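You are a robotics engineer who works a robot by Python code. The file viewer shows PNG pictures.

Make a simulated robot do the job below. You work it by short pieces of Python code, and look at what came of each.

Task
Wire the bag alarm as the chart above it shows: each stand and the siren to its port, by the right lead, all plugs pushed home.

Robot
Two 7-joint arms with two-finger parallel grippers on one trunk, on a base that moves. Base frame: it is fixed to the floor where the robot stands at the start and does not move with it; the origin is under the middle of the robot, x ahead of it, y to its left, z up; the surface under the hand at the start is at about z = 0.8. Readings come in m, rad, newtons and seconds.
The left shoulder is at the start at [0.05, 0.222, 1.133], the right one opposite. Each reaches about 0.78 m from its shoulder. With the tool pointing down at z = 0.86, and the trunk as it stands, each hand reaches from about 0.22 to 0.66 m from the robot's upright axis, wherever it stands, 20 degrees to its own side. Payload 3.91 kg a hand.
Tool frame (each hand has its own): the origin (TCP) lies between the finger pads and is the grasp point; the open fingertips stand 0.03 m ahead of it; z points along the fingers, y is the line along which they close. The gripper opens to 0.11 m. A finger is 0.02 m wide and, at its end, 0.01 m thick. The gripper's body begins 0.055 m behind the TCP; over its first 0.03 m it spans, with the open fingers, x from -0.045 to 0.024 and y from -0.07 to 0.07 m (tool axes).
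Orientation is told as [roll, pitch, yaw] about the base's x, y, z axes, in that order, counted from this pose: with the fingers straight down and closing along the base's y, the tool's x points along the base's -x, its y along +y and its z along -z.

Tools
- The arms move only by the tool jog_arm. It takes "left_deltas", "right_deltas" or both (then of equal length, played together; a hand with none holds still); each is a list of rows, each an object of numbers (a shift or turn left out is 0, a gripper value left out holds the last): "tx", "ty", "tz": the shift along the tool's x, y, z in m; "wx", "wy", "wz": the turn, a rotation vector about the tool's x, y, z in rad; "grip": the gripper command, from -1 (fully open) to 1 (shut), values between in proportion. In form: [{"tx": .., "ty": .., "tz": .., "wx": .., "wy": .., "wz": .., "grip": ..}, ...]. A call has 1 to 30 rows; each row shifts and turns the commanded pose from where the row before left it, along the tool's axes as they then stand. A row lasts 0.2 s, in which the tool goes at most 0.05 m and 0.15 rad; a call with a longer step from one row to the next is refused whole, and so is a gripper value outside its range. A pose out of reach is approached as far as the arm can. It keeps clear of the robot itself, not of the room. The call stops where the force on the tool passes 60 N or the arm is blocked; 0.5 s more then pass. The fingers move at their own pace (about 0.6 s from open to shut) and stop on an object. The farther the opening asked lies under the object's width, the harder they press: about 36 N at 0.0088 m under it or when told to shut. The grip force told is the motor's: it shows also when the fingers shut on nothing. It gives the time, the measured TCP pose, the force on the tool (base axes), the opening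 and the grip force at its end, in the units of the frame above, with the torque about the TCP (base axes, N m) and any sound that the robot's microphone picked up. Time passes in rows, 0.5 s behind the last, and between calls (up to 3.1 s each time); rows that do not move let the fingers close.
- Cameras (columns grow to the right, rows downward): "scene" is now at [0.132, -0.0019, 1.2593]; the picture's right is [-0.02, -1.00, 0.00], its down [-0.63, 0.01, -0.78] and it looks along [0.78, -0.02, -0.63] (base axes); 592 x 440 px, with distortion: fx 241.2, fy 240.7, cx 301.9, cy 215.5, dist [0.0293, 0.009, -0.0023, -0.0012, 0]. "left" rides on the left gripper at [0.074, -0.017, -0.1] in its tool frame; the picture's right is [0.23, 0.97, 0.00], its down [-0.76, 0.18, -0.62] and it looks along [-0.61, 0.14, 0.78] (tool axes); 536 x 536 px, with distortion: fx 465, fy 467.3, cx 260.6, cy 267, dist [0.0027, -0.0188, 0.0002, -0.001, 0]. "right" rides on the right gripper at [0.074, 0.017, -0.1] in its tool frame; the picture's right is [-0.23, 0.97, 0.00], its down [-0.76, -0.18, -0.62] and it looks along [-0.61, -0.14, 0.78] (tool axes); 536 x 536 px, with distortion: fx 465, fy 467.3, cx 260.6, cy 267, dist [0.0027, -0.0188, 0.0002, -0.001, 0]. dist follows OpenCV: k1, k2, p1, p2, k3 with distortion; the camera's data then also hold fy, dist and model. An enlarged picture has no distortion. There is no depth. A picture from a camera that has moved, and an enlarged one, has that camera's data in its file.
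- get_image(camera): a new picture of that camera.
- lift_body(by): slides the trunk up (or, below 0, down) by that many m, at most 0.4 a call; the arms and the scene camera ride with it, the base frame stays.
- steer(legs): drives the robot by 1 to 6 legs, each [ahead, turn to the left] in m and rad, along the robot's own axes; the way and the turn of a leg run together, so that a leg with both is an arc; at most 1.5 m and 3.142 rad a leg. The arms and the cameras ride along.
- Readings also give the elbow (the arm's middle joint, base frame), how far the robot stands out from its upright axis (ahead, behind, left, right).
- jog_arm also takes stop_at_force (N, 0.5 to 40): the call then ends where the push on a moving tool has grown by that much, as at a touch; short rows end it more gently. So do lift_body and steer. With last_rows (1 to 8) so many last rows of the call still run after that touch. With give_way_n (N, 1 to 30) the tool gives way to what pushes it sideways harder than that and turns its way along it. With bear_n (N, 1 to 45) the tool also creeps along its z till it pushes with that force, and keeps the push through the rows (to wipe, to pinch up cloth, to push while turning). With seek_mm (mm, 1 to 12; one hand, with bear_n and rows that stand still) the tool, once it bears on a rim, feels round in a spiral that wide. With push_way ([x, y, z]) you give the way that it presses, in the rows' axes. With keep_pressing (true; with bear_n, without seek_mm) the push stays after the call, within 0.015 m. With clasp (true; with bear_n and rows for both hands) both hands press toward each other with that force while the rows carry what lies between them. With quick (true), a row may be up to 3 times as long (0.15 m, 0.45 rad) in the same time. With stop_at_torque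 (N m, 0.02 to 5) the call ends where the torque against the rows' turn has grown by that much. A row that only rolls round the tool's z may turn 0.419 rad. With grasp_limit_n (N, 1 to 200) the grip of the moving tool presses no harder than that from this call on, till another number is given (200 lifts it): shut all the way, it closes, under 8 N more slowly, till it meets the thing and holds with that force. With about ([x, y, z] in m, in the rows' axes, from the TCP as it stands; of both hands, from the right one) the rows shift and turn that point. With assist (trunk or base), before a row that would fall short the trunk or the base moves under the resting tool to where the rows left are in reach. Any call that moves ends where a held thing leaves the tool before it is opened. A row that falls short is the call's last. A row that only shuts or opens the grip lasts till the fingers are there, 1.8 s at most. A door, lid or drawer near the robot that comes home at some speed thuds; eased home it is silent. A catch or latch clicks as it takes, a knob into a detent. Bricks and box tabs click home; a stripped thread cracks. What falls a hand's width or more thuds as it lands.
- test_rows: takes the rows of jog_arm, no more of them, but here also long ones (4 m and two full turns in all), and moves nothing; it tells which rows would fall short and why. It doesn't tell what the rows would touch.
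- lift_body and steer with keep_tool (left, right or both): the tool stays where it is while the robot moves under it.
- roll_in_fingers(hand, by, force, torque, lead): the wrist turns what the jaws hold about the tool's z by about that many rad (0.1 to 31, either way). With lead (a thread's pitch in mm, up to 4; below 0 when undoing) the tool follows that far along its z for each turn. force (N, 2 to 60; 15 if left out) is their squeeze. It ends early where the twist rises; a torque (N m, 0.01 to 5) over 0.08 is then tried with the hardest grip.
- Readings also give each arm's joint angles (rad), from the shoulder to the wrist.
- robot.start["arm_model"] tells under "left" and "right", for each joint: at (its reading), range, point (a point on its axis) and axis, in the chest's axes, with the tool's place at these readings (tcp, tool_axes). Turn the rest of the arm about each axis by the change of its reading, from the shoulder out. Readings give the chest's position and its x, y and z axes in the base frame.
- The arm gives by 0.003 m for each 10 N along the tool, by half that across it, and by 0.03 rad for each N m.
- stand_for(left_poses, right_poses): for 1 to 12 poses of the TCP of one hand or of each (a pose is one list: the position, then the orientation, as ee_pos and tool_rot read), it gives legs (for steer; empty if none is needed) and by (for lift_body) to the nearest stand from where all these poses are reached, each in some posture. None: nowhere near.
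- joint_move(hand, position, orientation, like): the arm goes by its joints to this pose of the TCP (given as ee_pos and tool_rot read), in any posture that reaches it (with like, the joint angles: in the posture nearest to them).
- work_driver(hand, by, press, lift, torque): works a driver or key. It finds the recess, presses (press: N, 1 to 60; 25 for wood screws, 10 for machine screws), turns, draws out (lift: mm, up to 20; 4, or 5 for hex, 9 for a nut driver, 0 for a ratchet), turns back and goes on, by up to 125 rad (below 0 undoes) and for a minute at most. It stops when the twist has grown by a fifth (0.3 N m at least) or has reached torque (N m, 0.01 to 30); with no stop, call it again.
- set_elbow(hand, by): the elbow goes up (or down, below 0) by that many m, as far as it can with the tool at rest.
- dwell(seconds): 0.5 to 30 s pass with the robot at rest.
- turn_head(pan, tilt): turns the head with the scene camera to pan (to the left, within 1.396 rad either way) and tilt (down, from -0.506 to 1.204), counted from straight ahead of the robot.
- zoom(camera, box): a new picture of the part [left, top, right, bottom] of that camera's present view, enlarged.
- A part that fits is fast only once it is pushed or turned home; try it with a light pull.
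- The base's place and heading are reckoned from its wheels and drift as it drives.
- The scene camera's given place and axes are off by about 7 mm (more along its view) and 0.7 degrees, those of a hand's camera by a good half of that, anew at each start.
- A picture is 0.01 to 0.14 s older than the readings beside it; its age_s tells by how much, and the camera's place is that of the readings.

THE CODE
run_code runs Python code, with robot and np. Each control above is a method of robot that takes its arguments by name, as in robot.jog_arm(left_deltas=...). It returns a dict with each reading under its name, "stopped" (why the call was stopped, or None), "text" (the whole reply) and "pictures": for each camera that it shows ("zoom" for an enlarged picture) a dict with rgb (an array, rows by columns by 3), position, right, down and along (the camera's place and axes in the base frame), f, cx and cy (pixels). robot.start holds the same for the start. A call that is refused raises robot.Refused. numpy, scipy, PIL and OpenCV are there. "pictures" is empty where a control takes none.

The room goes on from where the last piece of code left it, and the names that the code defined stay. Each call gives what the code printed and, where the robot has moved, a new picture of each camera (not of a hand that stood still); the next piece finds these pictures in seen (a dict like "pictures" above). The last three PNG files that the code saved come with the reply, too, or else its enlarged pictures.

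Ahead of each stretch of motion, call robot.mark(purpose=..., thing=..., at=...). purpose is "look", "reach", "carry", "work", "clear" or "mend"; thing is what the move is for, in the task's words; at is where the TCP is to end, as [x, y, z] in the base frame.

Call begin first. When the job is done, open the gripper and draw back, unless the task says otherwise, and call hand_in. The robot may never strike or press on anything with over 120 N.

Request:
begin()

```text
The code runs in /workdir/runs/start0.
time_s: 0.0
left_ee_pos: [0.3605, 0.1814, 1.1633]
left_tool_rot: [-0.002, 0.0, 0.0]
left_ft_force: [0.3, 0.3, 0.1]
left_moment: [-0.02, 0.04, 0.01]
left_grip_width: 0.1098
left_finger_force: 0.1
left_joint angles: [1.979, 0.785, -1.309, 1.862, 2.042, -1.986, 1.218]
left_elbow: [0.2545, 0.4188, 1.2285]
right_ee_pos: [0.3786, -0.1385, 1.1641]
right_tool_rot: [-0.001, 0.001, 0.001]
right_ft_force: [-0.5, 0.8, -0.9]
right_moment: [0.01, -0.01, 0.01]
right_grip_width: 0.1099
right_finger_force: 0.1
right_joint angles: [1.909, 0.618, -1.246, 1.758, -1.166, 2.011, -1.864]
right_elbow: [0.288, -0.3802, 1.2229]
trunk travel left (down, up): [-0.375, 0.107]
robot x, y, heading: [0.003, -0.0, 0.001]
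stands out: [0.424, 0.293, 0.486, 0.447]
chest position: [-0.0003, 0.0, 1.1336]
chest axes: [[1.0, 0.0, 0.0], [0.0, 1.0, 0.0], [0.0, 0.0, 1.0]]
head pan, tilt: [-0.021, 0.679]
at 0 s; pictures: scene, right, left
```

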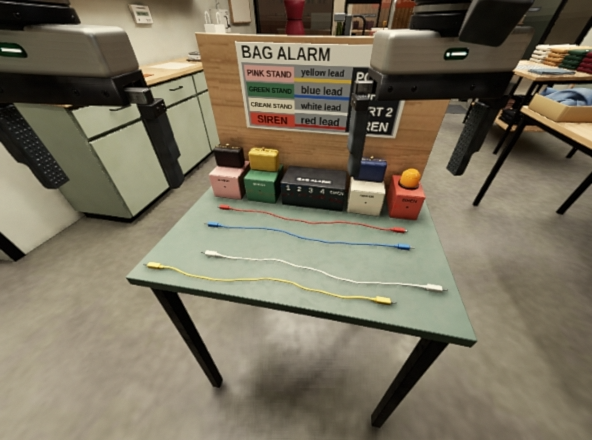

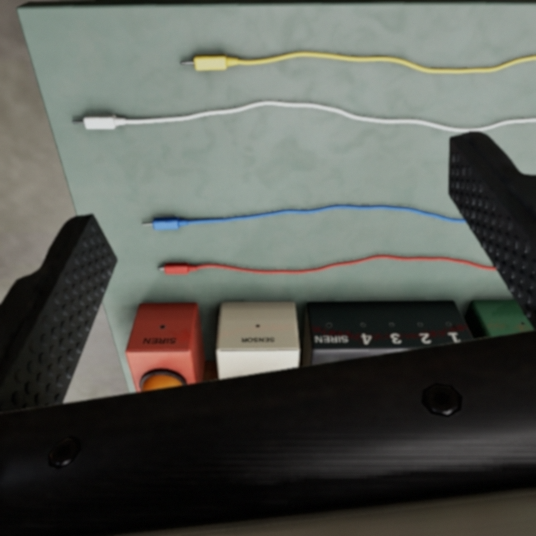

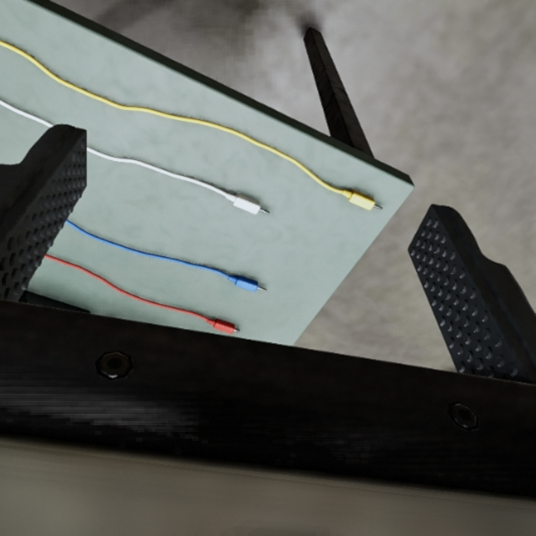

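```python
import numpy as np, cv2
from PIL import Image
print(robot.start.keys())
print({k:(v if k!='rgb' else v.shape) for k,v in robot.start['pictures']['scene'].items()})
print(robot.start['arm_model'])
r=robot.zoom(camera='scene',box=[225,30,425,150])
print({k:(v if k!='rgb' else v.shape) for k,v in r['pictures']['zoom'].items()})
r=robot.zoom(camera='scene',box=[200,135,320,225])
r=robot.zoom(camera='scene',box=[310,140,430,230])
```

```text
dict_keys(['stopped', 'text', 'time_s', 'left_ee_pos', 'left_tool_rot', 'left_ft_force', 'left_moment', 'left_grip_width', 'left_finger_force', 'left_joint angles', 'left_elbow', 'right_ee_pos', 'right_tool_rot', 'right_ft_force', 'right_moment', 'right_grip_width', 'right_finger_force', 'right_joint angles', 'right_elbow', 'trunk travel left (down, up)', 'robot x, y, heading', 'stands out', 'chest position', 'chest axes', 'head pan, tilt', 'pictures', 'arm_model'])
{'position': array([ 0.132 , -0.0019,  1.2593]), 'right': array([-0.0208, -0.9998,  0.    ]), 'down': array([-0.6282,  0.0131, -0.7779]), 'along': array([ 0.7778, -0.0162, -0.6284]), 'f': 241.2, 'cx': 301.9, 'cy': 215.5, 'fy': 240.7, 'dist': array([ 0.0293,  0.009 , -0.0023, -0.0012,  0.    ]), 'model': 'radial', 'age_s': 0.037, 'rgb': (440, 592, 3)}
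{'left': {'at': [1.97833, 0.78505, -1.30987, 1.86227, 2.04204, -1.98706, 1.21841], 'range': [[-1.15192, 2.96706], [-0.40143, 2.56563], [-2.56563, 2.56563], [0.03491, 2.51327], [-2.86234, 2.86234], [-2.00713, 2.00713], [-3.00197, 3.00197]], 'point': [[0.05, 0.1578, 0.0], [0.05, 0.2222, 0.0], [0.108, 0.2853, 0.025], [0.2538, 0.4189, 0.0936], [0.2983, 0.3495, 0.1393], [0.3602, 0.1815, 0.2187], [0.3602, 0.1814, 0.1637]], 'axis': [[0.0, -1.0, 0.0], [-0.3964, 0.0, 0.9181], [-0.6495, -0.7068, -0.2804], [0.5504, -0.1825, -0.8147], [-0.3159, 0.8577, -0.4056], [-0.9385, -0.3454, 0.0006], [0.0001, 0.0015, 1.0]], 'slides': [False, False, False, False, False, False, False], 'tcp': [0.3602, 0.1812, 0.0287], 'tool_axes': [[-1.0, -0.0002, 0.0001], [-0.0002, 1.0, -0.0015], [-0.0001, -0.0015, -1.0]]}, 'right': {'at': [1.90922, 0.61837, -1.24529, 1.7572, -1.16658, 2.00992, -1.86419], 'range': [[-1.15192, 2.96706], [-0.40143, 2.56563], [-2.56563, 2.56563], [0.03491, 2.51327], [-2.86234, 2.86234], [-2.00713, 2.00713], [-3.00197, 3.00197]], 'point': [[0.05, -0.1578, 0.0], [0.05, -0.2222, 0.0], [0.1186, -0.274, 0.0242], [0.287, -0.3793, 0.0902], [0.3278, -0.308, 0.1365], [0.3792, -0.1384, 0.2199], [0.3792, -0.1384, 0.1649]], 'axis': [[0.0, -1.0, 0.0], [0.3321, 0.0, -0.9433], [0.7686, -0.5797, 0.2706], [-0.4895, -0.2605, 0.8322], [0.2624, 0.8661, 0.4255], [-0.9571, 0.2897, 0.0005], [-0.0003, 0.0004, -1.0]], 'slides': [False, False, False, False, False, False, False], 'tcp': [0.3791, -0.1383, 0.0299], 'tool_axes': [[-1.0, 0.0005, 0.0003], [0.0005, 1.0, 0.0004], [-0.0003, 0.0004, -1.0]]}}
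{'position': array([ 0.132 , -0.0019,  1.2593]), 'right': array([-0.0208, -0.9998,  0.    ]), 'down': array([-0.6282,  0.0131, -0.7779]), 'along': array([ 0.7778, -0.0162, -0.6284]), 'f': 720.7, 'cx': 227.8, 'cy': 589.7, 'age_s': 0.037, 'rgb': (444, 592, 3)}
at 0 s; pictures: 002_zoom.png, 003_zoom.png, 004_zoom.png
```

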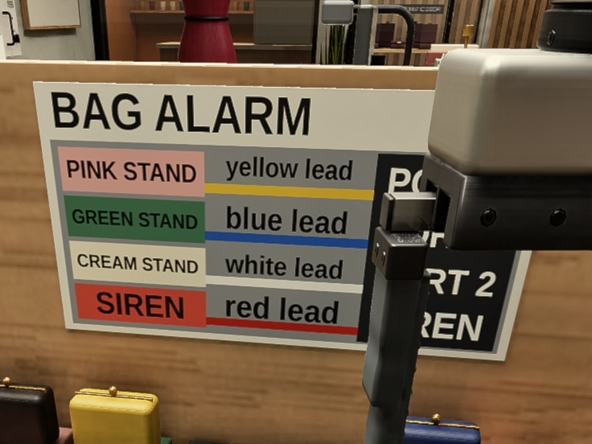

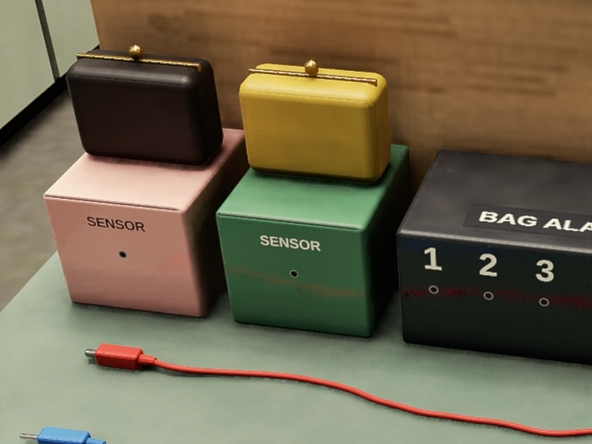

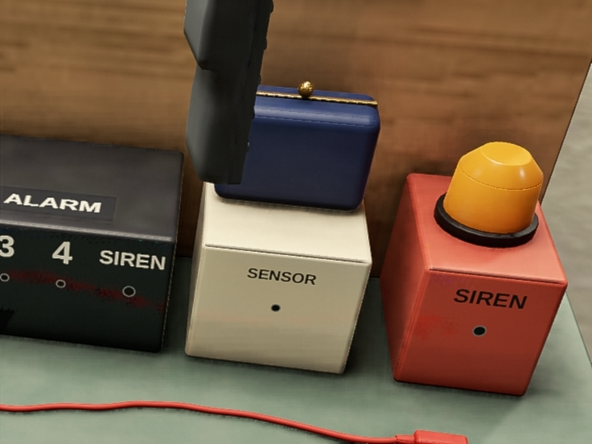

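```python
def show(p): print({k:(np.round(v,4).tolist() if k!='rgb' and k!='model' else None) for k,v in p.items()})
Z={}
Z['r_plugs1']=robot.zoom(camera='right',box=[60,30,260,160])['pictures']['zoom']
Z['r_plugs2']=robot.zoom(camera='right',box=[120,195,220,295])['pictures']['zoom']
Z['r_dev']=robot.zoom(camera='right',box=[290,280,490,380])['pictures']['zoom']
for k in Z: show(Z[k])
```

```text
{'position': [0.3052, -0.1204, 1.2636], 'right': [0.2268, 0.9739, 0.0003], 'down': [0.7616, -0.1776, 0.6233], 'along': [0.6071, -0.1412, -0.782], 'f': 1244.6, 'cx': 537.3, 'cy': 726.6, 'age_s': 0.044, 'rgb': None}
{'position': [0.3052, -0.1204, 1.2636], 'right': [0.2268, 0.9739, 0.0003], 'down': [0.7616, -0.1776, 0.6233], 'along': [0.6071, -0.1412, -0.782], 'f': 2494.5, 'cx': 753.5, 'cy': 385.4, 'age_s': 0.044, 'rgb': None}
{'position': [0.3052, -0.1204, 1.2636], 'right': [0.2268, 0.9739, 0.0003], 'down': [0.7616, -0.1776, 0.6233], 'along': [0.6071, -0.1412, -0.782], 'f': 1243.1, 'cx': -78.7, 'cy': 100.0, 'age_s': 0.044, 'rgb': None}
at 0 s; pictures: 005_zoom.png, 006_zoom.png, 007_zoom.png
```

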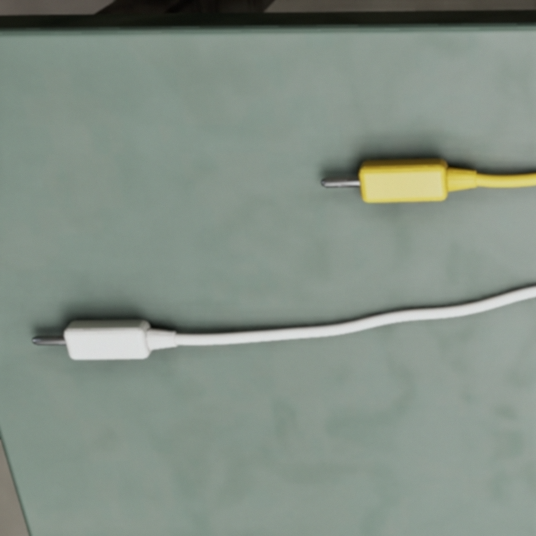

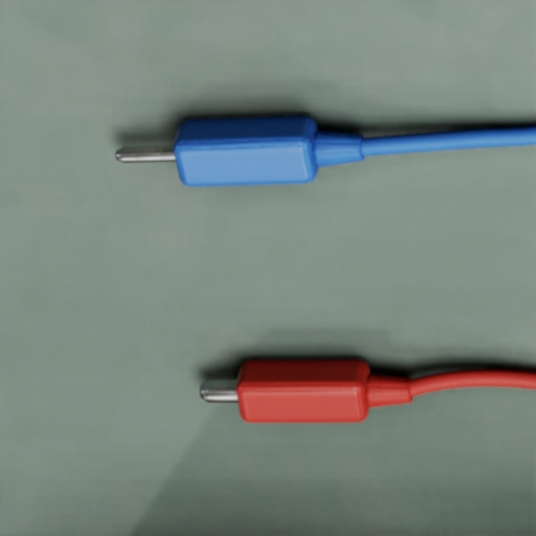

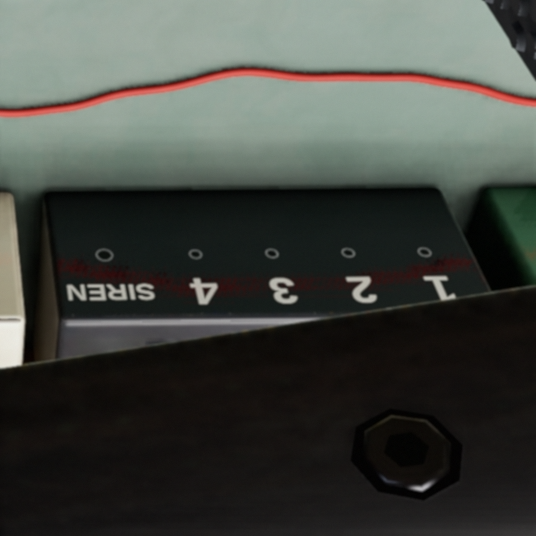

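```python
Z['l_plugs1']=robot.zoom(camera='left',box=[300,150,400,250])['pictures']['zoom']
Z['l_plugs2']=robot.zoom(camera='left',box=[195,175,295,275])['pictures']['zoom']
Z['l_plugs3']=robot.zoom(camera='left',box=[185,255,285,355])['pictures']['zoom']
for k in Z: show(Z[k])
```

```text
{'position': [0.3052, -0.1204, 1.2636], 'right': [0.2268, 0.9739, 0.0003], 'down': [0.7616, -0.1776, 0.6233], 'along': [0.6071, -0.1412, -0.782], 'f': 1244.6, 'cx': 537.3, 'cy': 726.6, 'age_s': 0.044, 'rgb': None}
{'position': [0.3052, -0.1204, 1.2636], 'right': [0.2268, 0.9739, 0.0003], 'down': [0.7616, -0.1776, 0.6233], 'along': [0.6071, -0.1412, -0.782], 'f': 2494.5, 'cx': 753.5, 'cy': 385.4, 'age_s': 0.044, 'rgb': None}
{'position': [0.3052, -0.1204, 1.2636], 'right': [0.2268, 0.9739, 0.0003], 'down': [0.7616, -0.1776, 0.6233], 'along': [0.6071, -0.1412, -0.782], 'f': 1243.1, 'cx': -78.7, 'cy': 100.0, 'age_s': 0.044, 'rgb': None}
{'position': [0.2872, 0.164, 1.2626], 'right': [-0.228, 0.9737, -0.0017], 'down': [0.7616, 0.1794, 0.6227], 'along': [0.6066, 0.1407, -0.7825], 'f': 2488.3, 'cx': -210.9, 'cy': 625.1, 'age_s': 0.045, 'rgb': None}
{'position': [0.2872, 0.164, 1.2626], 'right': [-0.228, 0.9737, -0.0017], 'down': [0.7616, 0.1794, 0.6227], 'along': [0.6066, 0.1407, -0.7825], 'f': 2492.4, 'cx': 351.4, 'cy': 492.0, 'age_s': 0.045, 'rgb': None}
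{'position': [0.2872, 0.164, 1.2626], 'right': [-0.228, 0.9737, -0.0017], 'down': [0.7616, 0.1794, 0.6227], 'along': [0.6066, 0.1407, -0.7825], 'f': 2492.4, 'cx': 404.9, 'cy': 65.4, 'age_s': 0.045, 'rgb': None}
at 0 s; pictures: 008_zoom.png, 009_zoom.png, 010_zoom.png
```

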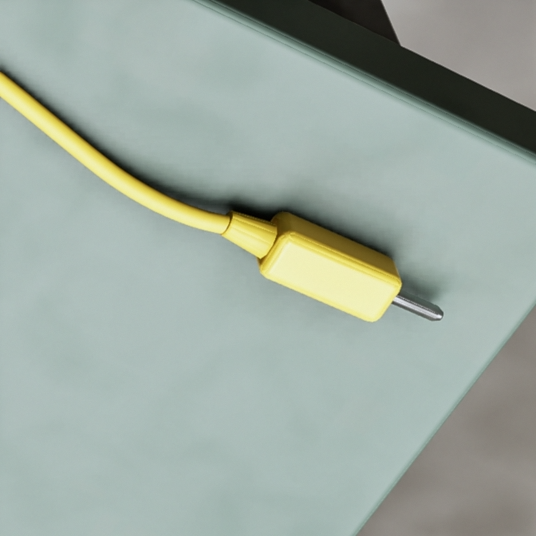

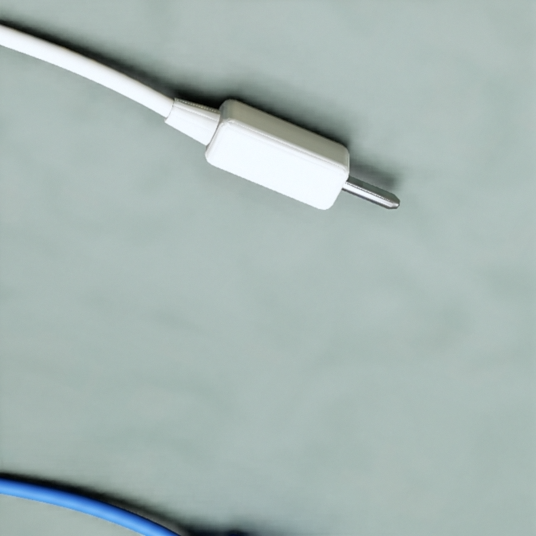

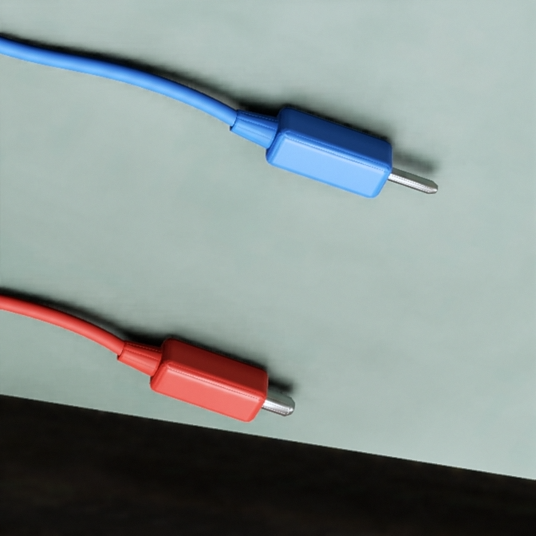

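```python
from scipy.spatial.transform import Rotation as Rot
def ray(p,u,v):
    if 'dist' in p and p.get('dist') is not None and np.any(p['dist']):
        K=np.array([[p['f'],0,p['cx']],[0,p.get('fy',p['f']),p['cy']],[0,0,1]])
        xy=cv2.undistortPoints(np.array([[[u,v]]],float),K,np.array(p['dist'],float))[0,0]
    else:
        xy=np.array([(u-p['cx'])/p['f'],(v-p['cy'])/p.get('fy',p['f'])])
    d=np.array(p['along'])+xy[0]*np.array(p['right'])+xy[1]*np.array(p['down'])
    return np.array(p['position']),d/np.linalg.norm(d)
def onz(p,u,v,z):
    o,d=ray(p,u,v); return o+d*(z-o[2])/d[2]
def tri(*obs):
    A=np.zeros((3,3));b=np.zeros(3);rs=[ray(*o) for o in obs]
    for o,d in rs:
        M=np.eye(3)-np.outer(d,d);A+=M;b+=M@o
    X=np.linalg.solve(A,b)
    return X,[float(np.linalg.norm(np.cross(X-o,d))) for o,d in rs]
def proj(p,X):
    X=np.array(X,float)-p['position']
    c=np.array([X@p['right'],X@p['down'],X@p['along']])
    K=np.array([[p['f'],0,p['cx']],[0,p.get('fy',p['f']),p['cy']],[0,0,1]])
    d=np.array(p['dist'],float) if 'dist' in p else np.zeros(5)
    return cv2.projectPoints(c.reshape(1,3),np.zeros(3),np.zeros(3),K,d)[0][0,0]
np.set_printoptions(precision=4,suppress=True,linewidth=160)
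S0=robot.start['pictures']
Z['s_L']=robot.zoom(camera='scene',box=[135,195,255,285])['pictures']['zoom']
Z['s_R']=robot.zoom(camera='scene',box=[350,220,470,310])['pictures']['zoom']
Z['s_hub']=robot.zoom(camera='scene',box=[265,150,365,225])['pictures']['zoom']
```

```text
at 0 s; pictures: 011_zoom.png, 012_zoom.png, 013_zoom.png
```

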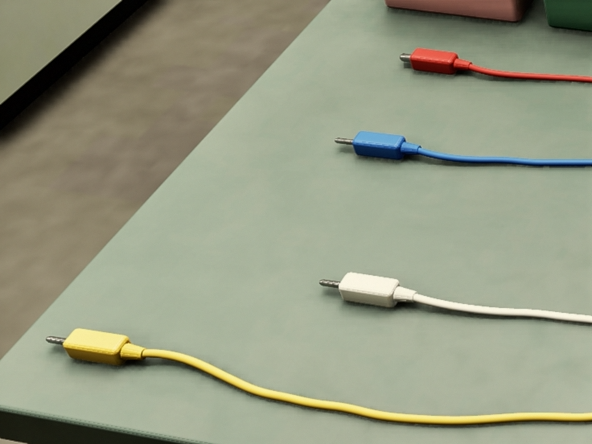

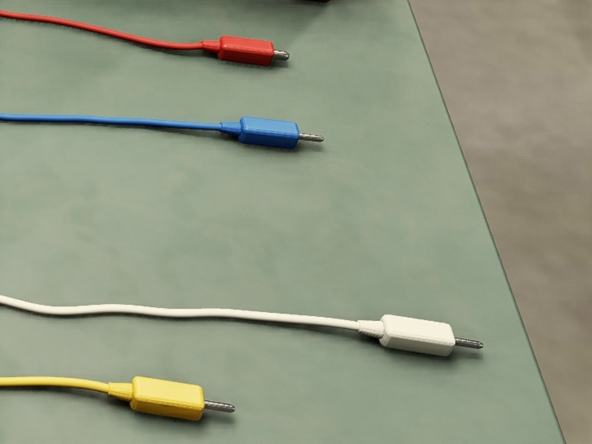

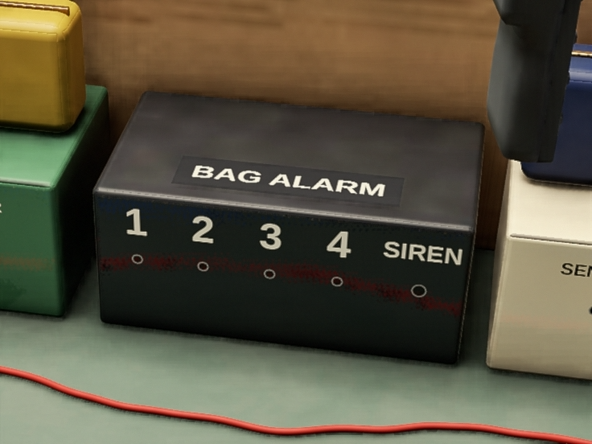

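```python
obs={
'yR_tip':[(Z['r_plugs1'],321,183),(Z['s_R'],235,408.5)],
'yR_tail':[(Z['r_plugs1'],477,179),(Z['s_R'],109,389)],
'wR_tip':[(Z['r_plugs1'],32,340.5),(Z['s_R'],483,345)],
'wR_tail':[(Z['r_plugs1'],177,339),(Z['s_R'],359,326)],
'bR_tip':[(Z['r_plugs2'],116,155),(Z['s_R'],324,139)],
'bR_tail':[(Z['r_plugs2'],362,147),(Z['s_R'],221,127)],
'rR_tip':[(Z['r_plugs2'],200,391),(Z['s_R'],289,56)],
'rR_tail':[(Z['r_plugs2'],412,390),(Z['s_R'],202,45)],
'yL_tip':[(Z['l_plugs1'],443,316),(Z['s_L'],46,339)],
'yL_tail':[(Z['l_plugs1'],227,223),(Z['s_L'],143,353)],
'wL_tip':[(Z['l_plugs2'],400,204),(Z['s_L'],320,283)],
'wL_tail':[(Z['l_plugs2'],170,110),(Z['s_L'],414,296)],
'bL_tip':[(Z['l_plugs3'],438,189),(Z['s_L'],335,140)],
'bL_tail':[(Z['l_plugs3'],234,121),(Z['s_L'],420,149)],
'rL_tip':[(Z['l_plugs3'],295,408),(Z['s_L'],400,57)],
'rL_tail':[(Z['l_plugs3'],121,352),(Z['s_L'],470,65)],
'p1':[(Z['r_dev'],424.5,252),(Z['s_hub'],137,259)],
'p2':[(Z['r_dev'],348.5,253),(Z['s_hub'],203,266.5)],
'p3':[(Z['r_dev'],272,253.5),(Z['s_hub'],269.5,274)],
'p4':[(Z['r_dev'],195.5,254.5),(Z['s_hub'],337,281.5)],
'pS':[(Z['r_dev'],104.5,255),(Z['s_hub'],418.5,291)],
'hub_bl':[(Z['r_dev'],438,187),(Z['s_hub'],101,321)],
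'hub_br':[(Z['r_dev'],46,191),(Z['s_hub'],457,364)],
}
for k,o in obs.items():
    X,e=tri(*o); print(k,X,np.round(e,4),'| z.806',onz(*o[0],0.806),onz(*o[1],0.806))
```

```text
yR_tip [ 0.4173 -0.2224  0.7756] [0.0066 0.0066] | z.806 [ 0.4072 -0.2215  0.806 ] [ 0.4022 -0.203   0.806 ]
yR_tail [ 0.4286 -0.1671  0.7753] [0.0051 0.0051] | z.806 [ 0.4183 -0.1682  0.806 ] [ 0.4124 -0.1526  0.806 ]
wR_tip [ 0.4486 -0.3532  0.7743] [0.0089 0.0089] | z.806 [ 0.436  -0.3463  0.806 ] [ 0.4303 -0.3217  0.806 ]
wR_tail [ 0.4621 -0.2992  0.771 ] [0.0075 0.0075] | z.806 [ 0.4478 -0.2928  0.806 ] [ 0.4411 -0.2713  0.806 ]
bR_tip [ 0.5993 -0.3405  0.7538] [0.0076 0.0076] | z.806 [ 0.5661 -0.3241  0.806 ] [ 0.5538 -0.2992  0.806 ]
bR_tail [ 0.612  -0.2836  0.7514] [0.0063 0.0063] | z.806 [ 0.5764 -0.2711  0.806 ] [ 0.5635 -0.2486  0.806 ]
rR_tip [ 0.6814 -0.3527  0.7426] [0.0073 0.0073] | z.806 [ 0.6326 -0.3301  0.806 ] [ 0.6171 -0.304   0.806 ]
rR_tail [ 0.6955 -0.2998  0.7403] [0.0058 0.0058] | z.806 [ 0.6436 -0.2815  0.806 ] [ 0.6272 -0.2581  0.806 ]
yL_tip [0.5286 0.3695 0.7964] [0.0044 0.0044] | z.806 [0.5271 0.3627 0.806 ] [0.5168 0.3642 0.806 ]
yL_tail [0.5151 0.3145 0.8011] [0.0045 0.0045] | z.806 [0.5164 0.3103 0.806 ] [0.5071 0.3135 0.806 ]
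wL_tip [0.5594 0.2418 0.8024] [0.0052 0.0052] | z.806 [0.5619 0.2383 0.806 ] [0.5507 0.2421 0.806 ]
wL_tail [0.5449 0.189  0.8076] [0.0053 0.0053] | z.806 [0.5506 0.186  0.806 ] [0.5408 0.192  0.806 ]
bL_tip [0.6709 0.2658 0.8053] [0.0061 0.0061] | z.806 [0.6768 0.2627 0.806 ] [0.6627 0.2671 0.806 ]
bL_tail [0.6595 0.2132 0.8073] [0.0059 0.0059] | z.806 [0.667  0.2103 0.806 ] [0.6537 0.2157 0.806 ]
rL_tip [0.7489 0.2466 0.8087] [0.0067 0.0067] | z.806 [0.7599 0.2442 0.806 ] [0.7431 0.2495 0.806 ]
rL_tail [0.7361 0.1992 0.8114] [0.0068 0.0068] | z.806 [0.7499 0.1964 0.806 ] [0.7337 0.2033 0.806 ]
p1 [0.8305 0.0322 0.7938] [0.0017 0.0017] | z.806 [0.8188 0.0296 0.806 ] [0.8099 0.0302 0.806 ]
p2 [ 0.8255 -0.0065  0.7911] [0.0014 0.0014] | z.806 [ 0.8106 -0.009   0.806 ] [ 0.8016 -0.0072  0.806 ]
p3 [ 0.821  -0.0456  0.7877] [0.0007 0.0007] | z.806 [ 0.8019 -0.0479  0.806 ] [ 0.7933 -0.0443  0.806 ]
p4 [ 0.8171 -0.0853  0.7839] [0. 0.] | z.806 [ 0.7935 -0.0869  0.806 ] [ 0.7852 -0.0815  0.806 ]
pS [ 0.8118 -0.1334  0.7794] [0.0009 0.0009] | z.806 [ 0.7831 -0.1333  0.806 ] [ 0.7751 -0.1256  0.806 ]
hub_bl [0.8338 0.0552 0.7458] [0.0006 0.0006] | z.806 [0.773  0.0353 0.806 ] [0.7508 0.0481 0.806 ]
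hub_br [ 0.8008 -0.1598  0.733 ] [0.0018 0.0018] | z.806 [ 0.7313 -0.1555  0.806 ] [ 0.7095 -0.1369  0.806 ]
at 0 s; pictures: none, as the robot has not moved
```

```python
robot.mark(purpose="look", thing="room between the table's legs", at=[0.3786,-0.1385,1.1641])
r=robot.turn_head(pan=0.0,tilt=0.88)
print(r['text'])
```

```text
time_s: 1.1
left_ee_pos: [0.3605, 0.1814, 1.1633]
left_tool_rot: [-0.002, 0.0, 0.0]
left_ft_force: [-0.1, -0.4, -0.7]
left_moment: [0.0, -0.02, -0.02]
left_grip_width: 0.1098
left_finger_force: 0.1
left_joint angles: [1.979, 0.785, -1.309, 1.862, 2.042, -1.986, 1.218]
left_elbow: [0.2545, 0.4188, 1.2285]
right_ee_pos: [0.3786, -0.1385, 1.164]
right_tool_rot: [-0.001, 0.001, 0.001]
right_ft_force: [-0.6, -0.1, 0.3]
right_moment: [0.01, 0.0, 0.03]
right_grip_width: 0.1099
right_finger_force: 0.1
right_joint angles: [1.909, 0.618, -1.246, 1.758, -1.166, 2.011, -1.864]
right_elbow: [0.288, -0.3802, 1.2229]
trunk travel left (down, up): [-0.375, 0.107]
robot x, y, heading: [0.003, -0.0, 0.001]
stands out: [0.424, 0.293, 0.486, 0.447]
chest position: [-0.0003, 0.0, 1.1336]
chest axes: [[1.0, 0.0, 0.0], [0.0, 1.0, 0.0], [0.0, 0.0, 1.0]]
head pan, tilt: [0.002, 0.88]
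at 1 s; pictures: scene
```

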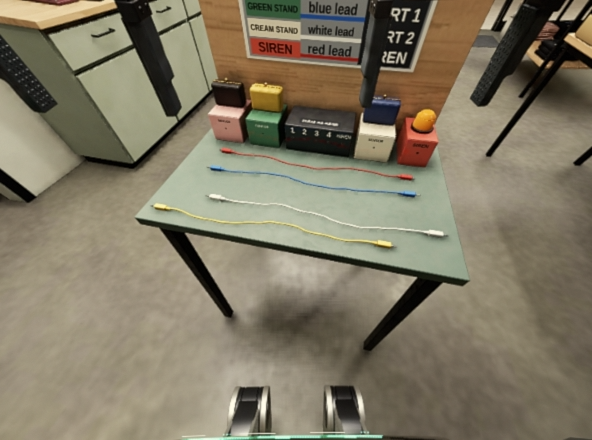

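```python
S1=seen['scene']; show(S1)
Z['s1_base']=robot.zoom(camera='scene',box=[200,290,400,440])['pictures']['zoom']
Z['s1_L']=robot.zoom(camera='scene',box=[125,135,265,240])['pictures']['zoom']
Z['s1_R']=robot.zoom(camera='scene',box=[340,165,500,295])['pictures']['zoom']
```

```text
{'position': [0.1219, 0.0001, 1.2418], 'right': [0.0009, -1.0, 0.0], 'down': [-0.7701, -0.0007, -0.6379], 'along': [0.6379, 0.0006, -0.7701], 'f': 241.2, 'cx': 301.9, 'cy': 215.5, 'fy': 240.7, 'dist': [0.0293, 0.009, -0.0023, -0.0012, 0.0], 'model': None, 'age_s': 0.037, 'rgb': None}
at 1 s; pictures: 016_zoom.png, 017_zoom.png, 018_zoom.png
```

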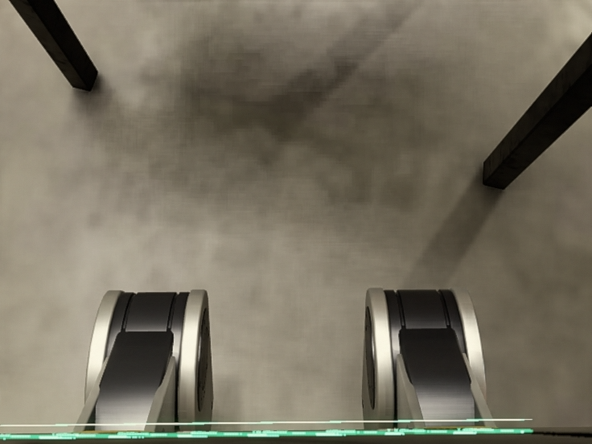

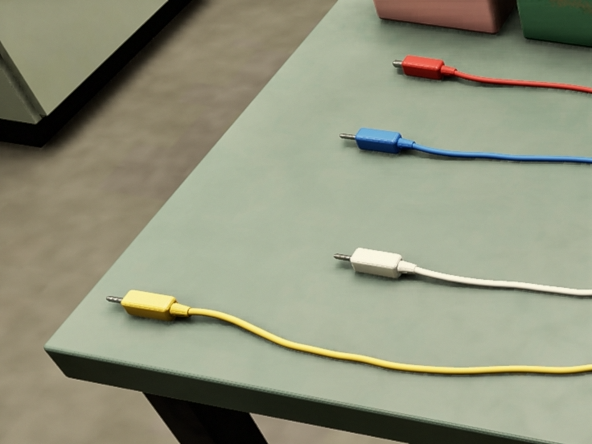

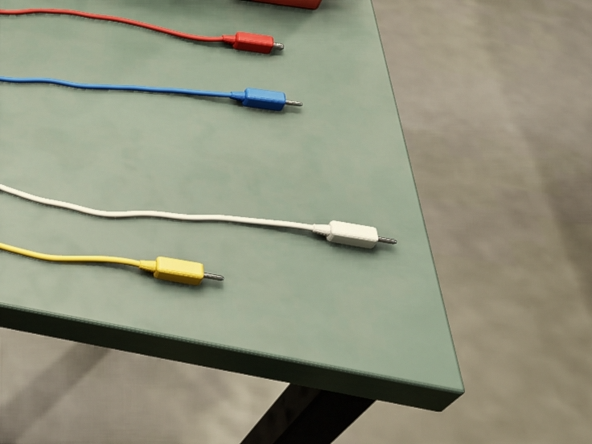

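```python
for z in (0.78,0.8):
    cl=onz(Z['s1_L'],45,348,z); cr=onz(Z['s1_R'],464,391,z)
    print(z,'corners',cl,cr,np.linalg.norm(cl-cr),np.degrees(np.arctan2(-(cl-cr)[0],(cl-cr)[1])))
    print('  side R',onz(Z['s1_R'],372,0,z),'side L',onz(Z['s1_L'],340,0,z))
    print('  corner from left cam',onz(S0['left'],413.5,184,z),'right cam',onz(S0['right'],18,7,z))
print('legs',onz(Z['s1_base'],90,91,0),onz(Z['s1_base'],495,188,0))
for z in (0.3,0.5,0.6,0.7): print('knee',z,onz(Z['s1_base'],110,290,z),onz(Z['s1_base'],470,290,z))
print(onz(Z['s1_base'],296,425,1.15),onz(Z['s1_base'],296,425,1.05))
# bundle adjustment with camera priors
from scipy.optimize import least_squares
obs['yL_tip'].append((Z['s1_L'],107,298.5)); obs['wL_tip'].append((Z['s1_L'],334,256)); obs['bL_tip'].append((Z['s1_L'],340,136)); obs['rL_tip'].append((Z['s1_L'],393,63))
obs['yR_tip'].append((Z['s1_R'],224,278)); obs['wR_tip'].append((Z['s1_R'],397,241)); obs['bR_tip'].append((Z['s1_R'],303,104)); obs['rR_tip'].append((Z['s1_R'],284,47))
def camname(p):
    x=p['position']
    return 'scene' if x[0]<0.2 else ('left' if x[1]>0 else 'right')
def corr(p,c):
    R=np.array([p['right'],p['down'],p['along']]).T
    U,_,Vt=np.linalg.svd(R);R=U@Vt
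    R2=R@Rot.from_rotvec(c[3:6]).as_matrix()
    q=dict(p);q['position']=np.array(p['position'])+R@c[:3];q['right'],q['down'],q['along']=R2.T
    return q
keys=list(obs)
def res(x):
    C={'scene':x[0:6],'left':x[6:12],'right':x[12:18]};zt=x[18];zp=x[19];P=x[20:].reshape(-1,3);o=[]
    for k,X in zip(keys,P):
        for p,u,v in obs[k]:
            n=camname(p);f0=241 if n=='scene' else 465
            o+=list((proj(corr(p,C[n]),X)-[u,v])/p['f']*f0/0.3)
        if 'tip' in k or 'tail' in k:o.append((X[2]-zt-0.0055)/0.0005)
        elif k[0]=='p':o.append((X[2]-zp)/0.0002)
        else:o.append((X[2]-zt)/0.001)
    o+=list(x[0:3]/0.006)+list(x[3:6]/0.009)+list(x[6:9]/0.003)+list(x[9:12]/0.005)+list(x[12:15]/0.003)+list(x[15:18]/0.005)
    return np.array(o)
x0=np.r_[np.zeros(18),0.8,0.84,np.concatenate([tri(*obs[k])[0] for k in keys])]
s=least_squares(res,x0,x_scale=0.01)
print(s.cost,s.x[:20]); 
for k,X in zip(keys,s.x[20:].reshape(-1,3)):print(k,X)
print(np.sqrt(np.diag(np.linalg.inv(s.jac.T@s.jac)))[:20])
```

```text
0.78 corners [0.4978 0.4058 0.78  ] [ 0.3351 -0.3367  0.78  ] 0.7600749455939408 -12.36172309882381
  side R [ 0.7014 -0.4155  0.78  ] side L [0.8606 0.3252 0.78  ]
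  corner from left cam [0.5011 0.3958 0.78  ] right cam [ 0.3321 -0.3564  0.78  ]
0.8 corners [0.4815 0.3882 0.8   ] [ 0.3258 -0.3221  0.8   ] 0.7271570181104442 -12.361723098823807
  side R [ 0.6763 -0.3975  0.8   ] side L [0.8286 0.3111 0.8   ]
  corner from left cam [0.4922 0.3862 0.8   ] right cam [ 0.331  -0.3466  0.8   ]
legs [0.4956 0.351  0.    ] [ 0.3529 -0.2976  0.    ]
knee 0.3 [0.199  0.2059 0.3   ] [ 0.1994 -0.182   0.3   ]
knee 0.5 [0.1827 0.1622 0.5   ] [ 0.1829 -0.1433  0.5   ]
knee 0.6 [0.1745 0.1403 0.6   ] [ 0.1747 -0.124   0.6   ]
knee 0.7 [0.1663 0.1185 0.7   ] [ 0.1665 -0.1047  0.7   ]
[0.1188 0.0006 1.15  ] [0.1155 0.0011 1.05  ]
9.074760596883495 [ 0.0037 -0.0049 -0.0129  0.0053  0.0105  0.0014  0.0018  0.0001 -0.001  -0.0008  0.0011  0.0004 -0.0006 -0.0025  0.0034  0.0017  0.0024  0.0033  0.7969
  0.8429]
yR_tip [ 0.4065 -0.22    0.8023]
yR_tail [ 0.4176 -0.167   0.8024]
wR_tip [ 0.435  -0.3442  0.8024]
wR_tail [ 0.4468 -0.2912  0.8024]
bR_tip [ 0.5646 -0.3223  0.8024]
bR_tail [ 0.575  -0.2695  0.8024]
rR_tip [ 0.6308 -0.3282  0.8023]
rR_tail [ 0.6419 -0.28    0.8024]
yL_tip [0.5289 0.367  0.8023]
yL_tail [0.518  0.3141 0.8024]
wL_tip [0.564  0.2412 0.8023]
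wL_tail [0.5526 0.1886 0.8024]
bL_tip [0.6801 0.266  0.8023]
bL_tail [0.6703 0.213  0.8024]
rL_tip [0.7642 0.2473 0.8024]
rL_tail [0.754  0.1991 0.8024]
p1 [0.7728 0.0168 0.8429]
p2 [ 0.765  -0.0184  0.8429]
p3 [ 0.7569 -0.0538  0.8429]
p4 [ 0.7491 -0.0893  0.8429]
pS [ 0.7394 -0.1314  0.8429]
hub_bl [0.7783 0.038  0.7969]
hub_br [ 0.7348 -0.1551  0.7971]
[0.0026 0.0023 0.0014 0.0031 0.0029 0.0018 0.0025 0.0024 0.0021 0.0041 0.0041 0.0034 0.0024 0.0024 0.0021 0.0042 0.0035 0.0028 0.0056 0.0056]
at 1 s; pictures: none, as the robot has not moved
```

```python
AM=robot.start['arm_model']
R0=np.diag([-1.,1,-1])
def Rof(rpy): return Rot.from_euler('xyz',rpy).as_matrix()@R0
def rpyof(R): return Rot.from_matrix(R@R0).as_euler('xyz')
def fk(h,q,full=False):
    m=AM[h];R=np.eye(3);t=np.zeros(3);pts=[];axs=[]
    for i in range(7):
        a=np.array(m['axis'][i]);a/=np.linalg.norm(a);p=np.array(m['point'][i])
        pts.append(R@p+t);axs.append(R@a)
        Ri=Rot.from_rotvec(a*(q[i]-m['at'][i])).as_matrix()
        t=R@(p-Ri@p)+t;R=R@Ri
    P=R@np.array(m['tcp'])+t;RR=R@np.array(m['tool_axes']).T
    return (P,RR,np.array(pts),np.array(axs)) if full else (P,RR)
def ik(h,P,R,q0,it=80):
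    q=np.array(q0,float);rg=np.array(AM[h]['range'])
    for _ in range(it):
        p,r,pts,axs=fk(h,q,True)
        e=np.r_[P-p,Rot.from_matrix(R@r.T).as_rotvec()*0.3]
        if np.linalg.norm(e)<1e-5:break
        J=np.vstack([np.cross(axs,p-pts).T,axs.T*0.3])
        dq=J.T@np.linalg.solve(J@J.T+1e-4*np.eye(6),e)
        q=np.clip(q+dq*min(1,0.3/np.abs(dq).max()),rg[:,0],rg[:,1])
    return q,np.linalg.norm(e),pts[3]
def path_ik(h,poses,q,chest):
    p0,r0=fk(h,q)
    for name,P,R in poses:
        P=np.array(P)-chest;n=15;rv=Rot.from_matrix(R@r0.T).as_rotvec();worst=0
        for i in range(1,n+1):
            q,e,el=ik(h,p0+(P-p0)*i/n,Rot.from_rotvec(rv*i/n).as_matrix()@r0,q);worst=max(worst,e)
        print(h,name,np.round(q,2),'err %.4f worst %.4f'%(e,worst),'elbow',np.round(el+chest,2));p0,r0=P,R
hd=-0.216;U=np.array([np.cos(hd),np.sin(hd),0]);V=np.array([-np.sin(hd),np.cos(hd),0]);C0=np.array([0.7565,-0.058,0])
PT=dict(zip(keys,s.x[20:].reshape(-1,3)))
for k in keys: print(k,round((PT[k]-C0)@U,4),round((PT[k]-C0)@V,4))
cs=corr(S0['scene'],s.x[:6])
for n,(u,v) in dict(pink=(224.8,186.6),green=(259.5,190.4),cream=(365.8,202.3),siren=(407,207)).items():
    X=onz(cs,u,v,0.843);print(n,round((X-C0)@U,4),round((X-C0)@V,4))
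D=0.56;th=np.radians(20)
def loc(k): return np.array([(PT[k]-C0)@U+D,(PT[k]-C0)@V,0.825])
for h,sg,sd,ports in (('left',1,'L',[-0.077,0.16,0.04,0.27]),('right',-1,'R',[-0.29,0.076,-0.18,0.0])):
    poses=[]
    for c,y in zip('rbwy',ports):
        g=(loc(c+sd+'_tip')+loc(c+sd+'_tail'))/2
        poses+=[(c+' grasp',g,Rof([0,-th,sg*np.pi/2])),(c+' ins',[D-0.025,y,0.865],Rof([0,-th,0]))]
    path_ik(h,poses,AM[h]['at'],np.array([0,0,1.1336]))
```

```text
yR_tip -0.3071 -0.2332
yR_tail -0.3077 -0.1791
wR_tip -0.2527 -0.3485
wR_tail -0.2525 -0.2942
bR_tip -0.1308 -0.2993
bR_tail -0.1319 -0.2455
rR_tip -0.0649 -0.2909
rR_tail -0.0644 -0.2414
yL_tip -0.3134 0.3663
yL_tail -0.3127 0.3124
wL_tip -0.2522 0.251
wL_tail -0.252 0.1971
bL_tip -0.144 0.3001
bL_tail -0.1423 0.2462
rL_tip -0.0579 0.2999
rL_tail -0.0576 0.2506
p1 -0.0002 0.0766
p2 -0.0002 0.0405
p3 -0.0005 0.0042
p4 -0.0005 -0.0321
pS -0.0009 -0.0754
hub_bl 0.0007 0.0984
hub_br -0.0004 -0.0995
pink 0.0008 0.292
green 0.0013 0.1725
cream -0.0002 -0.1669
siren -0.0018 -0.2863
left r grasp [ 1.42  0.66 -1.78  1.42  1.25 -1.51  2.4 ] err 0.0000 worst 0.0000 elbow [0.29 0.39 1.09]
left r ins [ 1.47 -0.09 -1.76  1.08  1.23 -1.25  1.26] err 0.0000 worst 0.0000 elbow [0.34 0.18 1.1 ]
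left b grasp [ 1.42  0.84 -1.82  1.83  1.2  -1.56  2.63] err 0.0000 worst 0.0000 elbow [0.26 0.43 1.1 ]
left b ins [ 1.55  0.63 -1.83  1.61  1.22 -1.12  1.11] err 0.0000 worst 0.0000 elbow [0.3  0.38 1.12]
left w grasp [ 1.29  0.85 -1.77  2.22  1.11 -1.71  3.  ] err 0.0004 worst 0.0004 elbow [0.25 0.43 1.07]
left w ins [ 1.49  0.29 -1.75  1.44  1.18 -1.23  1.25] err 0.0000 worst 0.0000 elbow [0.34 0.29 1.11]
left y grasp [ 1.31  1.39 -1.91  2.43  0.92 -1.55  2.74] err 0.0000 worst 0.0000 elbow [0.12 0.51 1.11]
left y ins [ 1.53  0.89 -1.8   1.62  1.26 -1.06  0.84] err 0.0000 worst 0.0000 elbow [0.25 0.44 1.12]
right r grasp [ 1.38  0.66 -1.71  1.45 -1.93  1.56 -0.72] err 0.0000 worst 0.0000 elbow [ 0.29 -0.39  1.08]
right r ins [ 1.5   0.94 -1.77  1.61 -1.87  1.06 -2.36] err 0.0000 worst 0.0000 elbow [ 0.24 -0.45  1.12]
right b grasp [ 1.36  0.83 -1.73  1.78 -1.97  1.59 -0.56] err 0.0000 worst 0.0000 elbow [ 0.26 -0.43  1.09]
right b ins [ 1.45 -0.08 -1.71  1.08 -1.95  1.27 -1.89] err 0.0000 worst 0.0000 elbow [ 0.34 -0.18  1.09]
right w grasp [ 1.34  1.2  -1.83  2.24 -2.1   1.57 -0.43] err 0.0000 worst 0.0000 elbow [ 0.17 -0.49  1.1 ]
right w ins [ 1.51  0.69 -1.79  1.63 -1.94  1.13 -2.08] err 0.0000 worst 0.0000 elbow [ 0.29 -0.4   1.12]
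right y grasp [ 1.21  0.82 -1.79  2.38 -2.07  1.78  0.06] err 0.0000 worst 0.0000 elbow [ 0.25 -0.43  1.05]
right y ins [ 1.47  0.17 -1.73  1.34 -1.97  1.25 -1.87] err 0.0000 worst 0.0000 elbow [ 0.34 -0.25  1.1 ]
at 1 s; pictures: none, as the robot has not moved
```

```python
Z['s1_a']=robot.zoom(camera='scene',box=[200,70,300,160])['pictures']['zoom']
Z['s1_b']=robot.zoom(camera='scene',box=[345,85,445,175])['pictures']['zoom']
Z['s1_c']=robot.zoom(camera='scene',box=[270,90,370,165])['pictures']['zoom']
```

```text
at 1 s; pictures: 019_zoom.png, 020_zoom.png, 021_zoom.png
```

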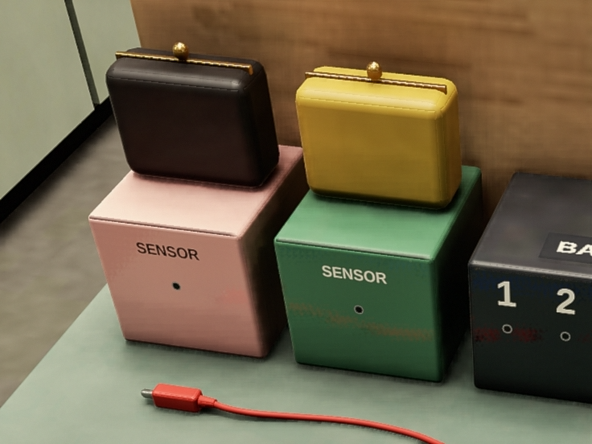

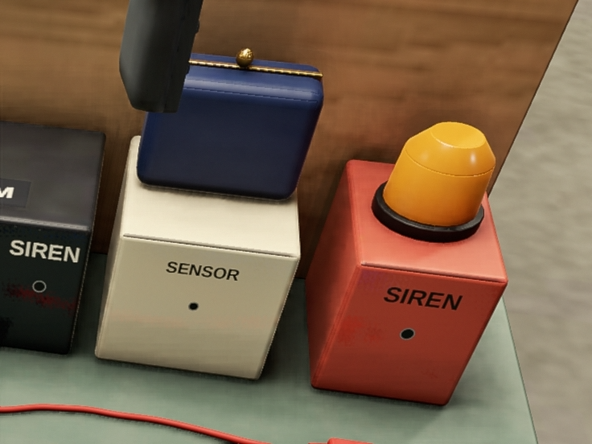

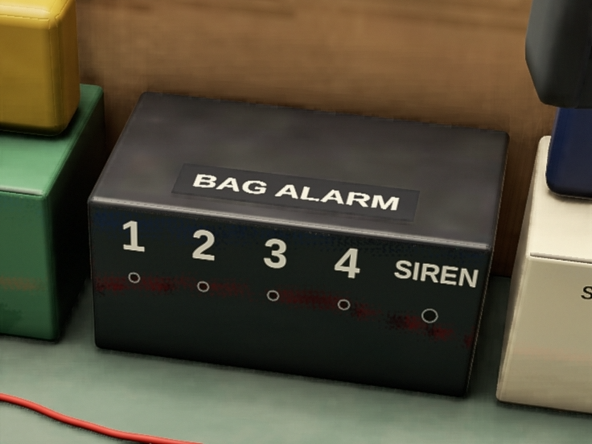

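```python
def onplane(p,u,v,P0,n):
    o,d=ray(p,u,v);return o+d*((P0-o)@n)/(d@n)
def tc(X): return np.array([(X-C0)@U,(X-C0)@V,X[2]-0.797])
a=corr(Z['s1_a'],s.x[:6]);b=corr(Z['s1_b'],s.x[:6]);c=corr(Z['s1_c'],s.x[:6])
for n,p,u,v in [('pink TL',a,89,218),('pink TR',a,239,237),('pink BL',a,125,340),('pink BR',a,267,358),('pink port',a,176,286),('green TL',a,275,240),('green TR',a,435,260),('green BR',a,443,381),('green port',a,359,310),
  ('cream TL',b,121,235),('cream TR',b,300,258),('cream BL',b,95,358),('cream port',b,193,306.5),('siren TL',b,359,264),('siren TR',b,507,281),('siren BL',b,311,388),('siren port',b,407,334),('hub TL',c,89,199),('hub TR',c,492,246),('hub BL',c,96,348),('p1',c,134,278),('pS',c,430,315.5)]:
    print(n,tc(onplane(p,u,v,C0,U)))
for n,p,u,v,z in [('pink bag bottom',a,200,181,0.08),('green bag bottom',a,380,204,0.08),('cream bag',b,215,195,0.08),('pink back',a,300,147,0.08),('green back',a,480,168,0.08),('hub back',c,143,93,0.08),('siren back',b,350,160,0.09),('lamp front',b,428,242,0.09)]:
    print(n,tc(onz(p,u,v,0.797+z)))
print('bag top',tc(onplane(a,375,83,C0+0.05*U,U)),tc(onplane(a,374,62,C0+0.05*U,U)),'lamp',tc(onplane(b,455,137,C0+0.05*U,U)))
```

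```text
pink TL [-0.      0.3386  0.0858]
pink TR [0.     0.2416 0.0851]
pink BL [0.     0.339  0.0012]
pink BR [-0.      0.2392  0.0018]
pink port [-0.      0.2916  0.0465]
green TL [0.     0.2187 0.0859]
green TR [0.     0.1195 0.0853]
green BR [0.    0.12  0.002]
green port [0.     0.171  0.0457]
cream TL [-0.     -0.1164  0.0847]
cream TR [-0.     -0.2156  0.0837]
cream BL [-0.     -0.1162 -0.0002]
cream port [ 0.     -0.1659  0.0446]
siren TL [-0.     -0.2473  0.0843]
siren TR [ 0.     -0.3253  0.0847]
siren BL [ 0.     -0.2471 -0.0012]
siren port [-0.     -0.2872  0.0443]
hub TL [0.     0.0986 0.0863]
hub TR [-0.     -0.0994  0.0868]
hub BL [ 0.      0.0988 -0.0001]
p1 [0.     0.0767 0.0454]
pS [ 0.     -0.0755  0.0453]
pink bag bottom [0.0699 0.2969 0.08  ]
green bag bottom [0.0667 0.1745 0.08  ]
cream bag [ 0.0645 -0.1694  0.08  ]
pink back [0.1294 0.25   0.08  ]
green back [0.1274 0.1246 0.08  ]
hub back [0.1256 0.1007 0.08  ]
siren back [ 0.1051 -0.2468  0.09  ]
lamp front [ 0.0213 -0.284   0.09  ]
bag top [0.05   0.1636 0.1609] [0.05   0.1629 0.1723] lamp [ 0.05   -0.2838  0.1363]
at 1 s; pictures: none, as the robot has not moved
```

```python
st=robot.start
im=cv2.resize(S0['scene']['rgb'],None,fx=3,fy=3,interpolation=cv2.INTER_CUBIC)
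cs=corr(S0['scene'],s.x[:6])
for h in ('left','right'):
    P=np.array(st[h+'_ee_pos']);R=Rof(st[h+'_tool_rot'])
    for x in (0.024,):
        for y in (-0.07,-0.06,-0.05,0,0.05,0.06,0.07):
            for z in (-0.055,-0.085):
                uv=proj(cs,P+R@[x,y,z])*3+1
                cv2.circle(im,(int(uv[0]),int(uv[1])),3,(255,0,0),-1)
    for x in (-0.01,0.01):
        for y in (-0.055,0.055,-0.065,0.065):
            uv=proj(cs,P+R@[x,y,0.03])*3+1
            cv2.circle(im,(int(uv[0]),int(uv[1])),3,(0,255,0),-1)
im=np.clip(255*(im/255.)**0.6,0,255).astype(np.uint8)
Image.fromarray(im[0:640,950:1776]).save('gr.png');Image.fromarray(im[0:640,0:750]).save('gl.png')
```

```text
at 1 s; pictures: gr.png, gl.png
```

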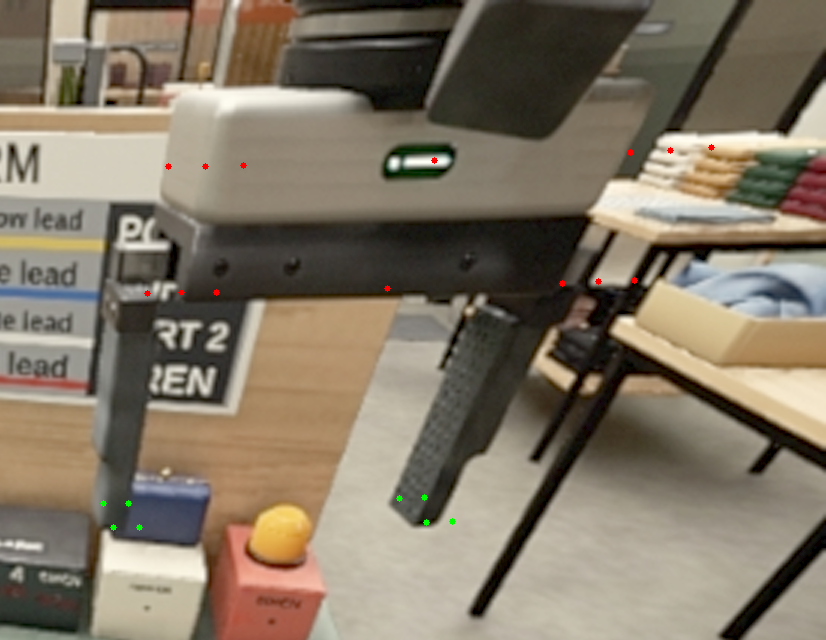

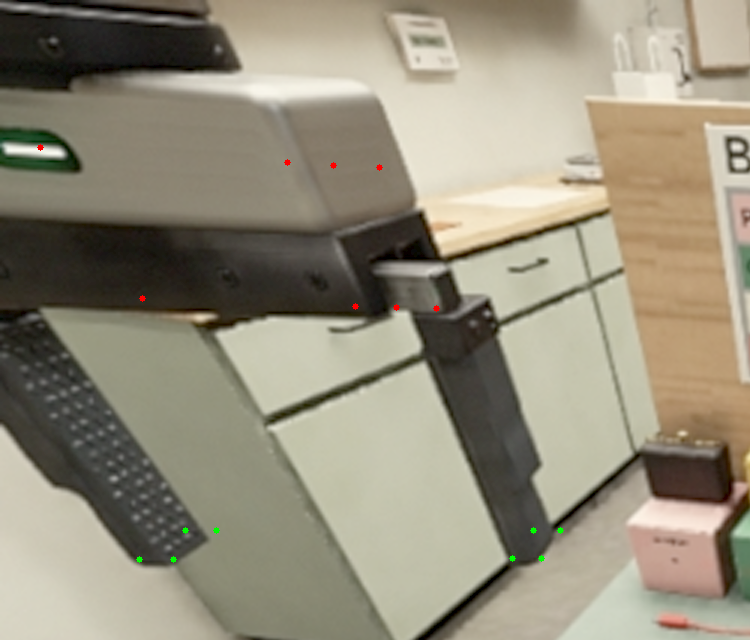

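```python
def endpose(legs,x=0.003,y=0.0,a=0.001):
    for L,t in legs:
        c=L if abs(t)<1e-9 else 2*L/t*np.sin(t/2)
        x+=c*np.cos(a+t/2);y+=c*np.sin(a+t/2);a+=t
    return np.array([x,y,a])
goal=C0-0.565*U
f=lambda z: endpose([[0.02,z[0]],[z[1],0],[0.03,hd-0.001-z[0]]])[:2]-goal[:2]
z=least_squares(f,[0.3,0.15]).x
legs=[[0.02,float(z[0])],[float(z[1]),0.0],[0.03,float(hd-0.001-z[0])]]
print(legs,endpose(legs))
robot.mark(purpose="reach", thing="stand in front of the bag alarm", at=(goal+0.376*U-0.1385*V+[0,0,1.164]).tolist())
r=robot.steer(legs=legs)
print(r['text'])
```

```text
[[0.02, 0.3588685242932791], [0.1629891551905018, 0.0], [0.03, -0.5758685242932791]] [ 0.2046  0.0631 -0.216 ]
time_s: 5.3
left_ee_pos: [0.5905, 0.16, 1.1608]
left_tool_rot: [-0.002, 0.001, -0.22]
left_ft_force: [0.7, -0.2, -0.3]
left_moment: [-0.01, -0.02, 0.0]
left_grip_width: 0.1098
left_finger_force: 0.1
left_joint angles: [1.977, 0.785, -1.309, 1.864, 2.042, -1.986, 1.22]
left_elbow: [0.5392, 0.4164, 1.2262]
right_ee_pos: [0.5389, -0.1565, 1.1626]
right_tool_rot: [0.001, 0.001, -0.22]
right_ft_force: [0.0, -0.3, -0.2]
right_moment: [-0.03, -0.01, -0.03]
right_grip_width: 0.1099
right_finger_force: 0.0
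right_joint angles: [1.909, 0.62, -1.244, 1.758, -1.166, 2.011, -1.864]
right_elbow: [0.3974, -0.3689, 1.2222]
trunk travel left (down, up): [-0.375, 0.107]
robot x, y, heading: [0.1998, 0.0605, -0.221]
stands out: [0.424, 0.293, 0.486, 0.447]
chest position: [0.2008, 0.0624, 1.1333]
chest axes: [[0.976, -0.2179, 0.0002], [0.2179, 0.976, -0.0003], [-0.0001, 0.0003, 1.0]]
head pan, tilt: [0.002, 0.88]
at 5 s; pictures: scene, right, left
```

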